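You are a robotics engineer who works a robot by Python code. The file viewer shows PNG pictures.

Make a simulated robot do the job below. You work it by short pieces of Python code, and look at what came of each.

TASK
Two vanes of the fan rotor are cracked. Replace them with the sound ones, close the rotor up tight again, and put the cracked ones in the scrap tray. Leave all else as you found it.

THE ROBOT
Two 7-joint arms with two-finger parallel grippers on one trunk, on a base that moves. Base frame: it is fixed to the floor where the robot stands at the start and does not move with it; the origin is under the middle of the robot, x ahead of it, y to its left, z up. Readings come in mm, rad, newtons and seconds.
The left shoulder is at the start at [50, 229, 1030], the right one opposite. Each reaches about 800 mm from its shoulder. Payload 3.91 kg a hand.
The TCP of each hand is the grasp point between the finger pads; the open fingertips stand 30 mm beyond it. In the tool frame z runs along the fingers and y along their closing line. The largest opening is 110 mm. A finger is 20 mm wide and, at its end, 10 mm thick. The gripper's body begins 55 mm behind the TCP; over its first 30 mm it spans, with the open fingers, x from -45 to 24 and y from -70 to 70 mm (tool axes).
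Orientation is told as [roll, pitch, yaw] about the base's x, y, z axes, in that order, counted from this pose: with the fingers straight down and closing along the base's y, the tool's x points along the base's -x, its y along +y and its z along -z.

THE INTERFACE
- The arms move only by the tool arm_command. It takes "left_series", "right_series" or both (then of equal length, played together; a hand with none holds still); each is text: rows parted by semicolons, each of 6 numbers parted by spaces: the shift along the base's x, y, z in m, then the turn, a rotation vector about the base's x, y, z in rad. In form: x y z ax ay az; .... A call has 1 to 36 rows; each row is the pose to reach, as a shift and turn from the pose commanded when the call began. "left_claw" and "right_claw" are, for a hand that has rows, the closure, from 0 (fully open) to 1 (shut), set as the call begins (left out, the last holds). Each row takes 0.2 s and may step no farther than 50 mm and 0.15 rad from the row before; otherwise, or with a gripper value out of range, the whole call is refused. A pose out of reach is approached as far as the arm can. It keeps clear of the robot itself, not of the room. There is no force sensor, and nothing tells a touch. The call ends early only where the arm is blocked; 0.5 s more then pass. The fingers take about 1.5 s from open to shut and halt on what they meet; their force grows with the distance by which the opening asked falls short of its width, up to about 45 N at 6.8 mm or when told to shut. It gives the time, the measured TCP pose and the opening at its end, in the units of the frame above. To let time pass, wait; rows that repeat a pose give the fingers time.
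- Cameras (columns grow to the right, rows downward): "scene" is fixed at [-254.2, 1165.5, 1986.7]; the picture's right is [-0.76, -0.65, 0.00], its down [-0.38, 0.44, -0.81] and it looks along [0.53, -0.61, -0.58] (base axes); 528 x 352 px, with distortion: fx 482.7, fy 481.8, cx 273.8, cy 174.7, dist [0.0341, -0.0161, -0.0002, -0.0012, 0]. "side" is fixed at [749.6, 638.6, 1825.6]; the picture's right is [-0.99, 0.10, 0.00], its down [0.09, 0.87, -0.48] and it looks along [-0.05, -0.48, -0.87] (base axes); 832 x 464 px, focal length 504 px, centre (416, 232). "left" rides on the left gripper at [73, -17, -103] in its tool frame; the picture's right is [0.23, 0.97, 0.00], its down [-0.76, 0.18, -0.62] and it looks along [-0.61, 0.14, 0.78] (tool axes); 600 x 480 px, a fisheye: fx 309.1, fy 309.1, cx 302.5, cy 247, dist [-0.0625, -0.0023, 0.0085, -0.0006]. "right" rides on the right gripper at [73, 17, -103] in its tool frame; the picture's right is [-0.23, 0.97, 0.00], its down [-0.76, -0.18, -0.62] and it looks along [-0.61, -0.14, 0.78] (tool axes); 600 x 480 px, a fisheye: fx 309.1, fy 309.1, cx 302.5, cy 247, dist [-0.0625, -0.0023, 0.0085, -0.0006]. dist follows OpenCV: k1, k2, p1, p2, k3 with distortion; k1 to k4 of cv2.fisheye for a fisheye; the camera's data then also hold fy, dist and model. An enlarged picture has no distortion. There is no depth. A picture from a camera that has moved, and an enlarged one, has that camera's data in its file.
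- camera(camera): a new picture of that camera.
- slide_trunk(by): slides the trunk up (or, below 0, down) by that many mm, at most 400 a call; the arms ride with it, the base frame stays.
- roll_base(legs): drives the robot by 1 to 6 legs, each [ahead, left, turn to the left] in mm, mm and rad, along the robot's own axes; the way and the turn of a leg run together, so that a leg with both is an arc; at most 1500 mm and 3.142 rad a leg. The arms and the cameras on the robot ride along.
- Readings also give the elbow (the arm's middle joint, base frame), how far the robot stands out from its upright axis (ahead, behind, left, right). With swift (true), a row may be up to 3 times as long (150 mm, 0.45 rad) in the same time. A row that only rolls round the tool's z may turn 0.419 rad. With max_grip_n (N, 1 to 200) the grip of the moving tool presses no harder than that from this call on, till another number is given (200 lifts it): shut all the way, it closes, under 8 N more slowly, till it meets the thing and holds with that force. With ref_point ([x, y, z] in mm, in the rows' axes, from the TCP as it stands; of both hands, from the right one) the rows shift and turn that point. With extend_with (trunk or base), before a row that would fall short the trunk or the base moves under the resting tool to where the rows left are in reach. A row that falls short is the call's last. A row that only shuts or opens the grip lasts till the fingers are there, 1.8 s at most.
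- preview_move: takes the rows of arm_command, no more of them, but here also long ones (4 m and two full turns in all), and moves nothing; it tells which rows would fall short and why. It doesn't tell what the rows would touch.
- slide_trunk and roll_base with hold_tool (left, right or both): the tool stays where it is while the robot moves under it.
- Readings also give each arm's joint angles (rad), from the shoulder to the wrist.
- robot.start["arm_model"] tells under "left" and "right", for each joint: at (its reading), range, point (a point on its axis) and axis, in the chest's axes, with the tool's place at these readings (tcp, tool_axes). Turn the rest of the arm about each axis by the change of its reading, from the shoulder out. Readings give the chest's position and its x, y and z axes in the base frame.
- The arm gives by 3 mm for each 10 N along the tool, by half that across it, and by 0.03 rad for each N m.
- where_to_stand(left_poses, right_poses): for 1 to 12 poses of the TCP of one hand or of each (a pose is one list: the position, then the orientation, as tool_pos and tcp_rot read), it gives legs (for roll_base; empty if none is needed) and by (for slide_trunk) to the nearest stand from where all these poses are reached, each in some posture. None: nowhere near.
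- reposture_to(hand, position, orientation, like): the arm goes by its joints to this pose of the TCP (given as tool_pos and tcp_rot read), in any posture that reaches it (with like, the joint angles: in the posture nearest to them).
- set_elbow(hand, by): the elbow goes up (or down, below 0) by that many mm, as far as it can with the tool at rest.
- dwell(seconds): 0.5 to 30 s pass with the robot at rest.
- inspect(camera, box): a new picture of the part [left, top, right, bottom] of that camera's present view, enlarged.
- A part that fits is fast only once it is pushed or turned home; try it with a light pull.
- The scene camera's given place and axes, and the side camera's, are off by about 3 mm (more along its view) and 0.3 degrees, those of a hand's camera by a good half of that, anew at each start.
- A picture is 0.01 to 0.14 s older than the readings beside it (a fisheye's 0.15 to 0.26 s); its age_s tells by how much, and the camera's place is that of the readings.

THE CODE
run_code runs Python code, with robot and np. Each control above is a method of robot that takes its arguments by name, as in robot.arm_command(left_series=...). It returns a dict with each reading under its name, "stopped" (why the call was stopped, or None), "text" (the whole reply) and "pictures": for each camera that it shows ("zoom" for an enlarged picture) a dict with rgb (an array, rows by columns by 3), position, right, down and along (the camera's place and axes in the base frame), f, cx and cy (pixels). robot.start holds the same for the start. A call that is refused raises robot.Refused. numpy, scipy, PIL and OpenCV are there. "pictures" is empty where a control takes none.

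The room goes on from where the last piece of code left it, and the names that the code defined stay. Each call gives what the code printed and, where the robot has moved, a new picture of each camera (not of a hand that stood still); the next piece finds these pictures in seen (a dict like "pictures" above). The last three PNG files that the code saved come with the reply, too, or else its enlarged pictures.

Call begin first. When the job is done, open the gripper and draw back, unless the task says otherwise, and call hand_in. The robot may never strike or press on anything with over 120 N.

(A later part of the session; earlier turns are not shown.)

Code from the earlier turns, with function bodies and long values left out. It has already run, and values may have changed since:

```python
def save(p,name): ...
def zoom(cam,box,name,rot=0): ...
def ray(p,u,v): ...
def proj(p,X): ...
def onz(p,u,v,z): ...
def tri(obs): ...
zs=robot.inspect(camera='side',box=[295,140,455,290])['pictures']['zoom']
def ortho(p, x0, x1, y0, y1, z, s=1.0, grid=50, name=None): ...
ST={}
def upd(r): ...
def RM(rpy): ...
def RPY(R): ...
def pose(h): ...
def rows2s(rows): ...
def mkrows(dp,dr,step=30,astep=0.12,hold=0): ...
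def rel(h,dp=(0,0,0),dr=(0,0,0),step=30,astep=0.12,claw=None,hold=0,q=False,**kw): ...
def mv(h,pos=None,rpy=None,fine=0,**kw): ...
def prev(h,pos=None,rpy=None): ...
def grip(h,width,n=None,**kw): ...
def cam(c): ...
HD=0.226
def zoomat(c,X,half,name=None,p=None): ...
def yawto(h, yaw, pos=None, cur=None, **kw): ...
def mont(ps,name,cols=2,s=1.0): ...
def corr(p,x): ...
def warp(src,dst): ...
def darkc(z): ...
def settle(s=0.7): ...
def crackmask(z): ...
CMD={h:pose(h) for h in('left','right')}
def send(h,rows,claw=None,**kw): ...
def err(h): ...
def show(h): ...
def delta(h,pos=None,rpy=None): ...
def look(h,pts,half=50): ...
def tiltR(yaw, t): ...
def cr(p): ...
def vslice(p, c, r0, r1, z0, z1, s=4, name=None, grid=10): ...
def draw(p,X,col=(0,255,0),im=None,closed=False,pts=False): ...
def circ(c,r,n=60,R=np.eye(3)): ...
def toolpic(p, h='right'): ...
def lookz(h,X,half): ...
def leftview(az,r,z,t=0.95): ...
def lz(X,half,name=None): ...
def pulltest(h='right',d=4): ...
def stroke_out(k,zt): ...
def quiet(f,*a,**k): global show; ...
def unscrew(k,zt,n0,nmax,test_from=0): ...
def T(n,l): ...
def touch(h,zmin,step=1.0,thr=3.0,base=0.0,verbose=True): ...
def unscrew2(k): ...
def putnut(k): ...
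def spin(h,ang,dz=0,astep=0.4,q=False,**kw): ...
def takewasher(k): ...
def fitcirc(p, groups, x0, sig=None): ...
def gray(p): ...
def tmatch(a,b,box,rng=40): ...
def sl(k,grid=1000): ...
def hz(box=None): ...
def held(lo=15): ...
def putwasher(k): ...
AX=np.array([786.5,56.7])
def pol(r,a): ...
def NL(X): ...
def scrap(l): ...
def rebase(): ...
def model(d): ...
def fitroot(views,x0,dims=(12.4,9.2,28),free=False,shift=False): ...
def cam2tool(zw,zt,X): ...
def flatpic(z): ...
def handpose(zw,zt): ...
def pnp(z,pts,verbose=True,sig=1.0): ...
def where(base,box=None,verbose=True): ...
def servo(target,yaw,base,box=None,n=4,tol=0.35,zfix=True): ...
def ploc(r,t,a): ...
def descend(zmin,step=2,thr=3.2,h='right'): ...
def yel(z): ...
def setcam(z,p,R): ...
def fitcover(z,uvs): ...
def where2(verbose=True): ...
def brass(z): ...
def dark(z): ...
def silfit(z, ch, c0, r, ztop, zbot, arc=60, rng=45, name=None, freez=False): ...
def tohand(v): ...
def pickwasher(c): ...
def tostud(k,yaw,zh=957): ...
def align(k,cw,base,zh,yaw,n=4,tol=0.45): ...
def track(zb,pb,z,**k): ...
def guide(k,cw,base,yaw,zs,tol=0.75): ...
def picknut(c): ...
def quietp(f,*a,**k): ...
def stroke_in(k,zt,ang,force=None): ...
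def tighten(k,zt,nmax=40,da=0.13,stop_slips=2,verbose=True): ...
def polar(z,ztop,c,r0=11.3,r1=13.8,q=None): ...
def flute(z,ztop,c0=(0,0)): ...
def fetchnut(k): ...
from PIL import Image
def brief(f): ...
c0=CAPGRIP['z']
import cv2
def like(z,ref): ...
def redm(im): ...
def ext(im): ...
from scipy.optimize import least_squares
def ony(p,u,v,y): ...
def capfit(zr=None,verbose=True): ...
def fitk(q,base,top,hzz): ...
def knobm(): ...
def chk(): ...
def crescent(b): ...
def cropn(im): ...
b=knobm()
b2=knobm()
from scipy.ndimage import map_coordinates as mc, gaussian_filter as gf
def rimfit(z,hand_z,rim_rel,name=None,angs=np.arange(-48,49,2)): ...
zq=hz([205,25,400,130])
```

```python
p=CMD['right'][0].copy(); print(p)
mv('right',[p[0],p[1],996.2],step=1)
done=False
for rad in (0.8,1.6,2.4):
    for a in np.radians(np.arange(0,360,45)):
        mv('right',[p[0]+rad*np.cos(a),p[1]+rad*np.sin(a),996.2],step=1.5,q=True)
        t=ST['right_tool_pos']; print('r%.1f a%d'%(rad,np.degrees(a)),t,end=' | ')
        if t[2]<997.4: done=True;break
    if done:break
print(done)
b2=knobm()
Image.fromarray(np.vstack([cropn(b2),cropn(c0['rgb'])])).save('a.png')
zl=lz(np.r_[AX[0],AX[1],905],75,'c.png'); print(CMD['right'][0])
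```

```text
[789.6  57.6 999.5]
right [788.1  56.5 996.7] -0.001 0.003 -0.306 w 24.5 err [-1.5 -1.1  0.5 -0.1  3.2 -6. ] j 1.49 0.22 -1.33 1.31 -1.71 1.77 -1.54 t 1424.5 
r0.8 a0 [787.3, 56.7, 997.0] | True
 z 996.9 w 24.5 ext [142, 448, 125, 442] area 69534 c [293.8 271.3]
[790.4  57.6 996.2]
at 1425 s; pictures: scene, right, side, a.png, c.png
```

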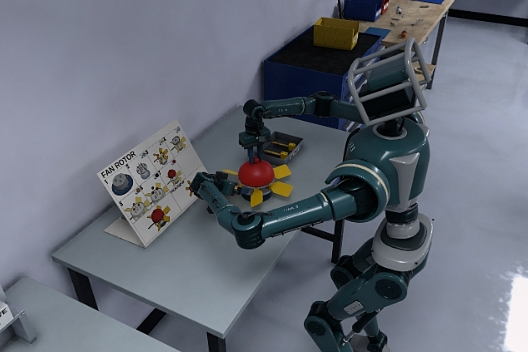

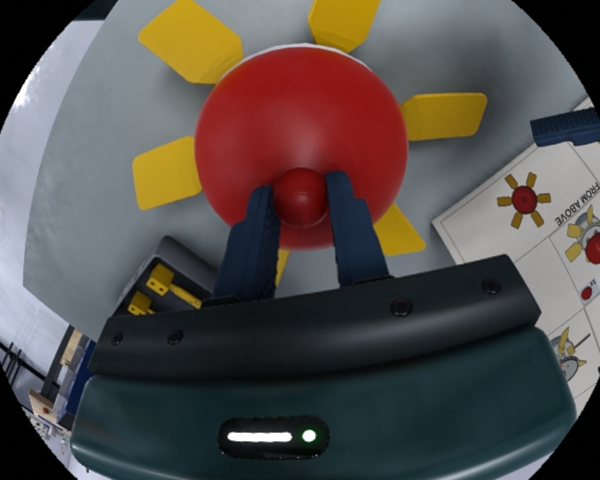

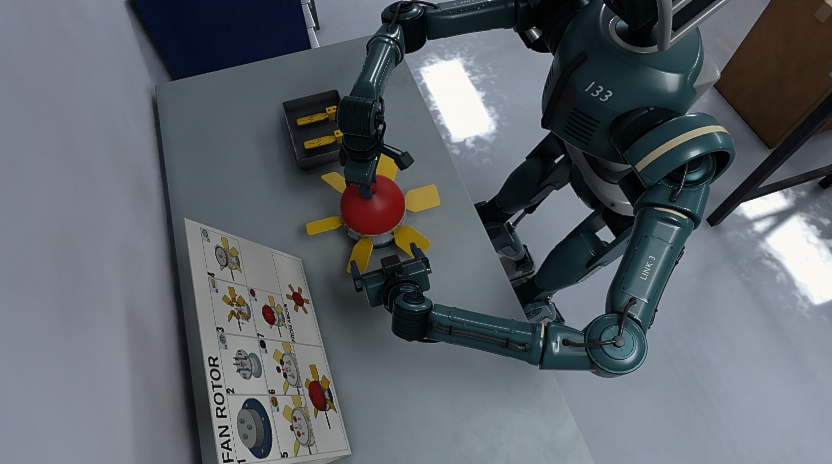

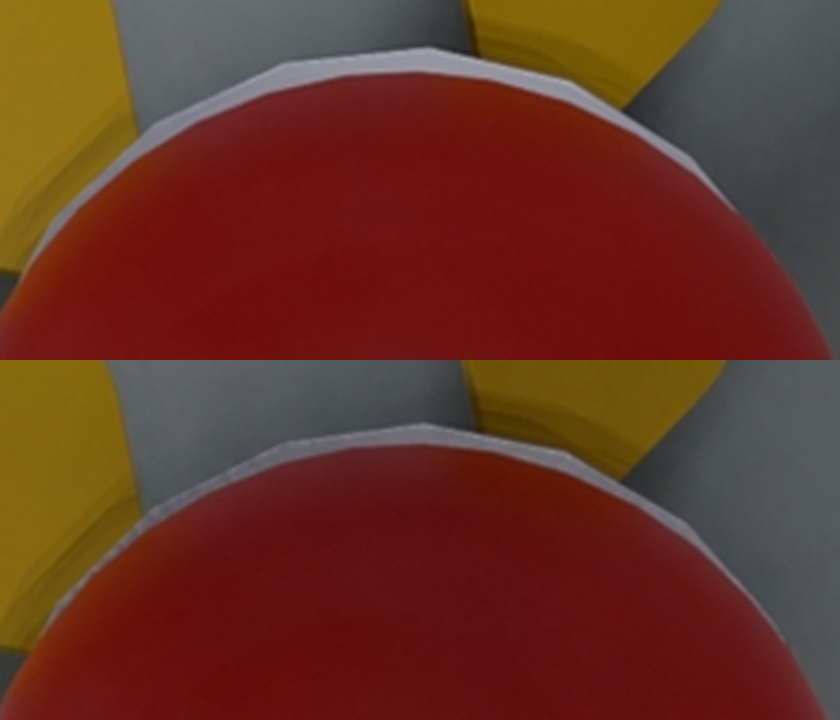

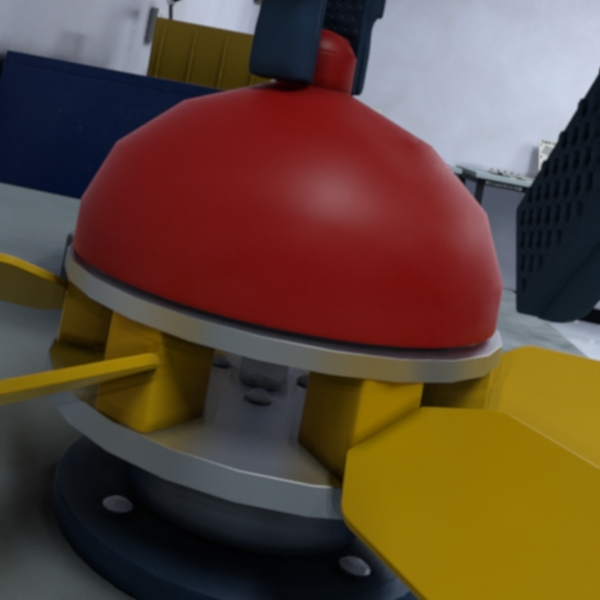

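```python
rel('right',[-1.0,0,0],q=True)
r=descend(986,1,4.5)
b2=knobm()
Image.fromarray(np.vstack([cropn(b2),cropn(c0['rgb'])])).save('a.png')
zl=lz(np.r_[AX[0],AX[1],905],75,'c.png'); print(CMD['right'][0])
```

```text
995.2:0.3 994.2:1.2 993.2:2.1 992.2:3.0 991.2:4.0 990.2:4.9
right [787.9  56.1 995.1] 0.001 0.001 -0.303 w 24.6 err [-1.5 -1.5  4.9  1.3  0.7 -3. ] j 1.48 0.22 -1.33 1.31 -1.71 1.76 -1.54 t 1428.2 
 z 995.1 w 24.6 ext [142, 448, 125, 441] area 69446 c [293.7 271.2]
[789.4  57.6 990.2]
at 1429 s; pictures: scene, side, a.png, c.png
```

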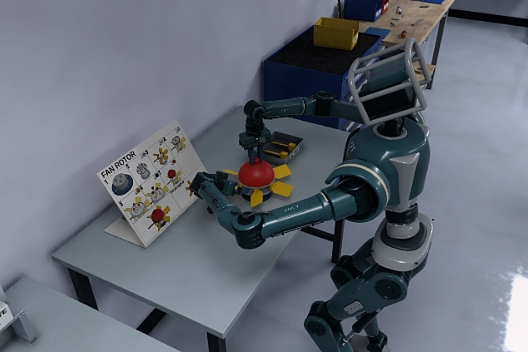

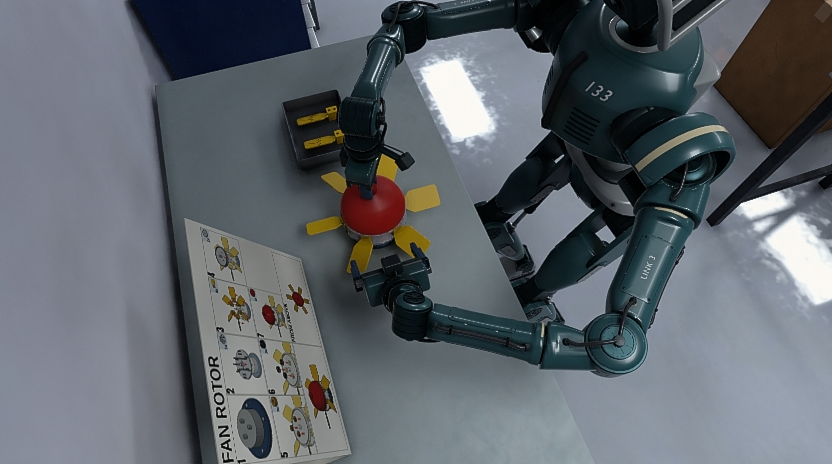

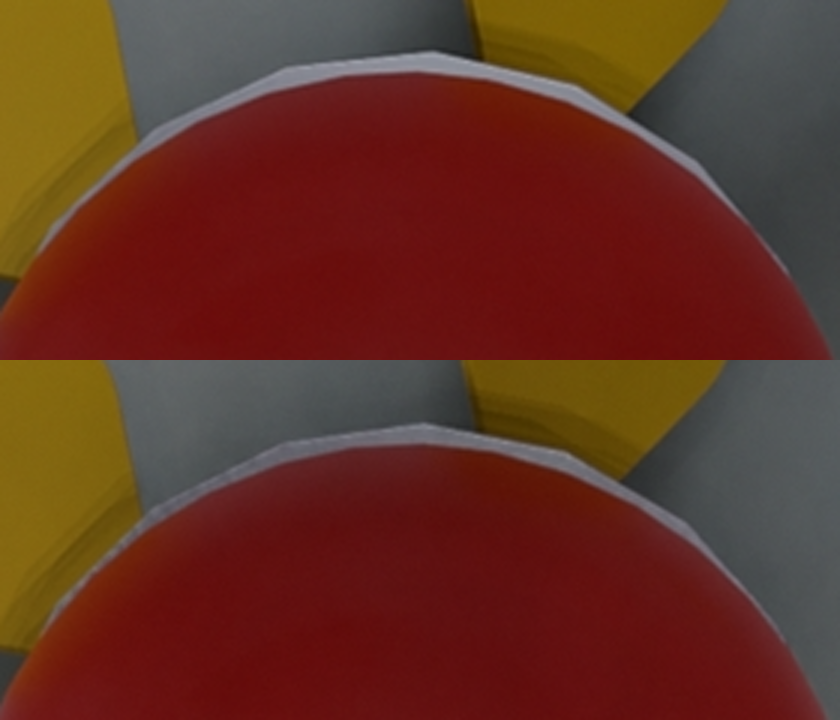

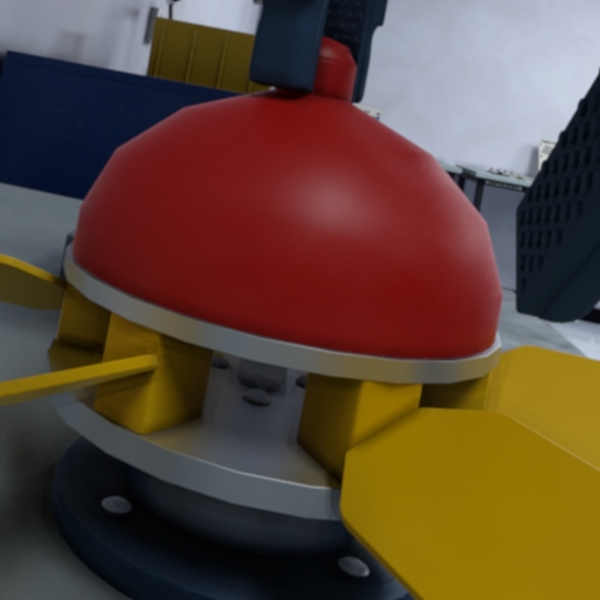

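```python
rel('right',[0,0,4.0],step=1.5,q=True)
grip('right',60)
rel('right',[0,0,25],step=4,q=True)
rel('right',[0,0,70],step=14)
settle()
zl=lz(np.r_[AX[0],AX[1],905],75,'c.png')
mv('right',[700,-230,1120],claw=0,step=20)
settle()
zn=robot.inspect(camera='side',box=[295,140,455,290])['pictures']['zoom']
print(type(zs))
mont([zn['rgb'],zs['rgb']],'a.png')
```

```text
right [787.3  57.9 994.9] 0.001 0.001 -0.303 w 59.7 err [-2.1  0.3  0.7  1.3  0.7 -3. ] j 1.49 0.22 -1.33 1.31 -1.71 1.76 -1.54 t 1430.5 
right [ 788.3   58.2 1092.1] 0.001 0.001 -0.303 w 59.7 err [-1.1  0.6  2.9  1.3  0.7 -3. ] j 1.77 0.20 -1.45 1.22 -1.44 1.79 -1.57 t 1433.6 
right [ 697.8 -230.2 1120.3] 0.004 0.000 -0.302 w 109.3 err [-2.2 -0.2  0.3  3.8 -1.2 -2. ] j 1.87 1.16 -1.39 2.04 -1.24 1.92 -1.66 t 1438.0 
<class 'dict'>
at 1439 s; pictures: scene, right, side, c.png, a.png
```

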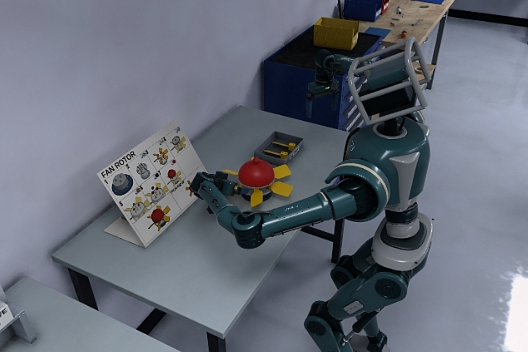

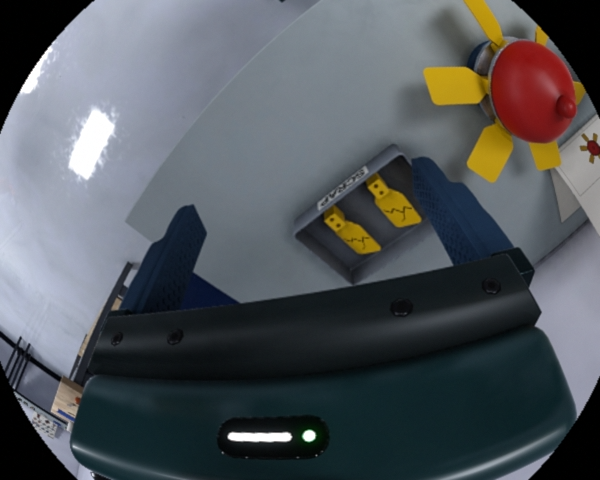

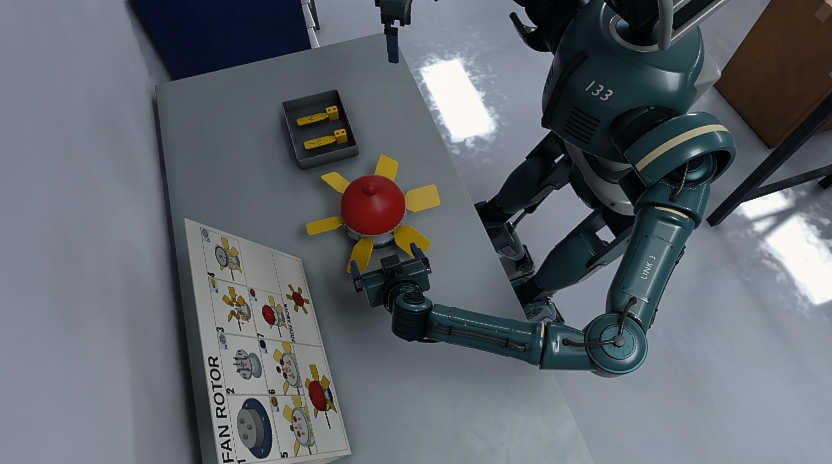

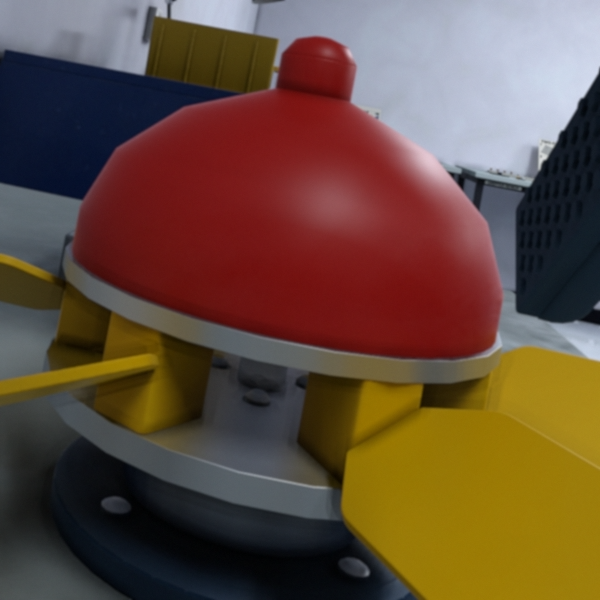

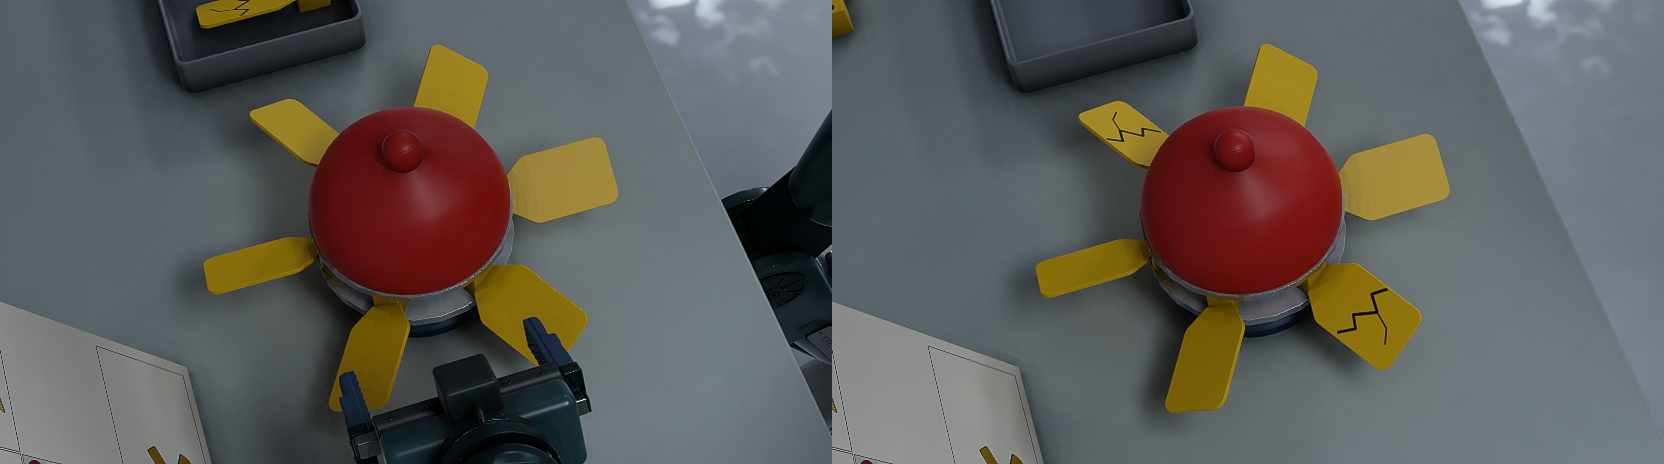

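```python
mv('left',CMD['left'][0]+np.array([-10,15,50]),step=8,q=True)
mv('left',CMD['left'][0]+np.array([-20,25,70]),step=15)
mv('left',[520,330,1120],[0,0,HD],step=25)
yawto('right',HD,[640,-230,1130],q=True)
show('right'); settle()
s1=robot.camera(camera='side')['pictures']['side']; s0=robot.start['pictures']['side']
Image.fromarray(np.vstack([s1['rgb'],s0['rgb']])).save('a.png')
zn=robot.inspect(camera='side',box=[270,80,460,290])['pictures']['zoom']; Image.fromarray(zn['rgb']).save('b.png')
c1=robot.camera(camera='scene')['pictures']['scene']
Image.fromarray(np.hstack([c1['rgb'],robot.start['pictures']['scene']['rgb']])).save('c.png')
```

```text
left [ 734.1  259.8 1079.3] 0.001 -0.954 -1.345 w 110.0 err [-2.1 -0.2 -0.2 -3.8 -1.5 -0.3] j 1.47 0.94 -1.33 1.49 2.33 -1.25 -1.12 t 1442.0 
left [ 518.4  331.1 1121.9] 0.002 -0.002 0.229 w 110.0 err [-1.6  1.1  1.9  2.4 -1.5  3. ] j 2.01 1.28 -1.48 2.18 1.98 -1.91 0.97 t 1445.5 
right [ 639.7 -230.1 1131.5] 0.002 -0.001 0.227 w 109.3 err [-0.3 -0.1  1.5  2.2 -0.5  1. ] j 1.88 1.22 -1.27 2.22 -1.10 1.96 -2.03 t 1446.9
at 1448 s; pictures: scene, right, left, side, a.png, b.png, c.png
```

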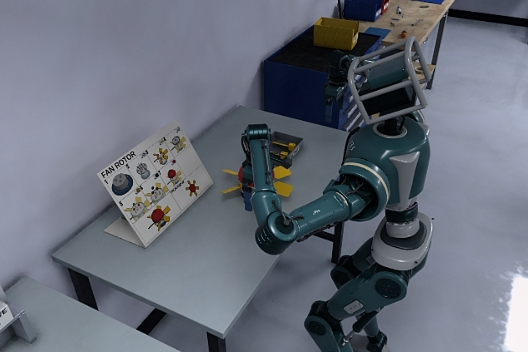

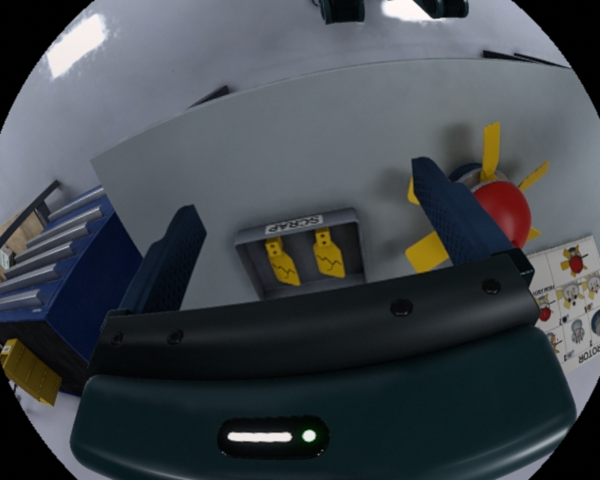

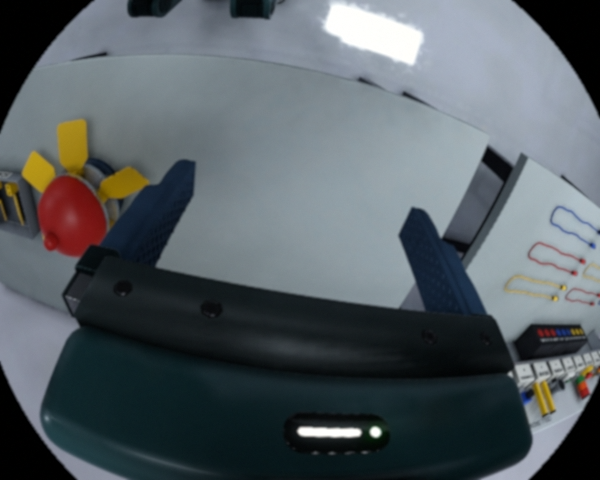

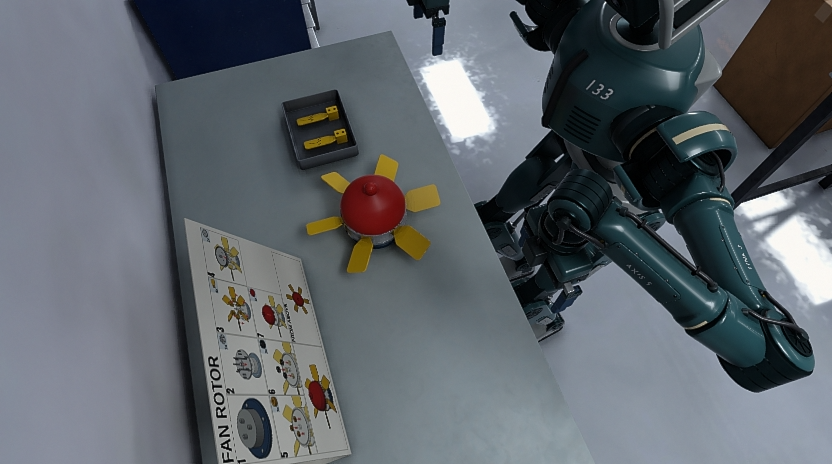

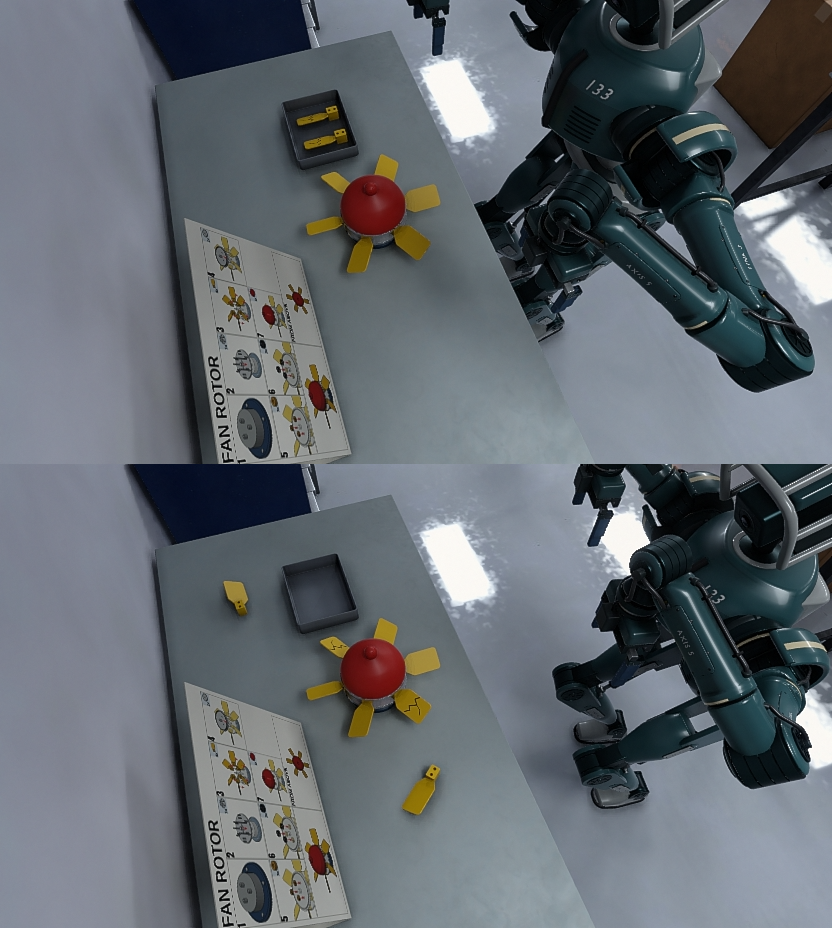

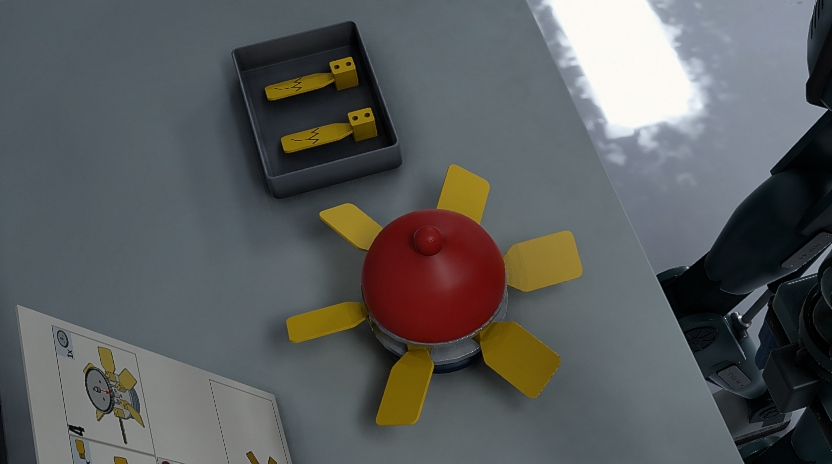

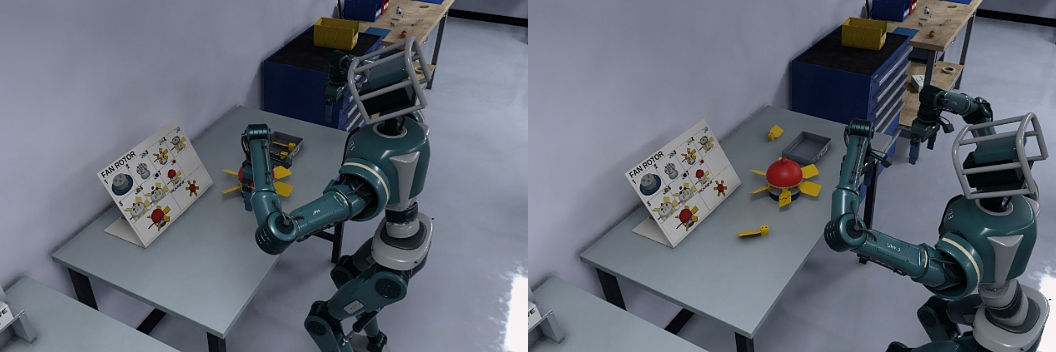

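Request:
hand_in()

```text
Handed in.
```

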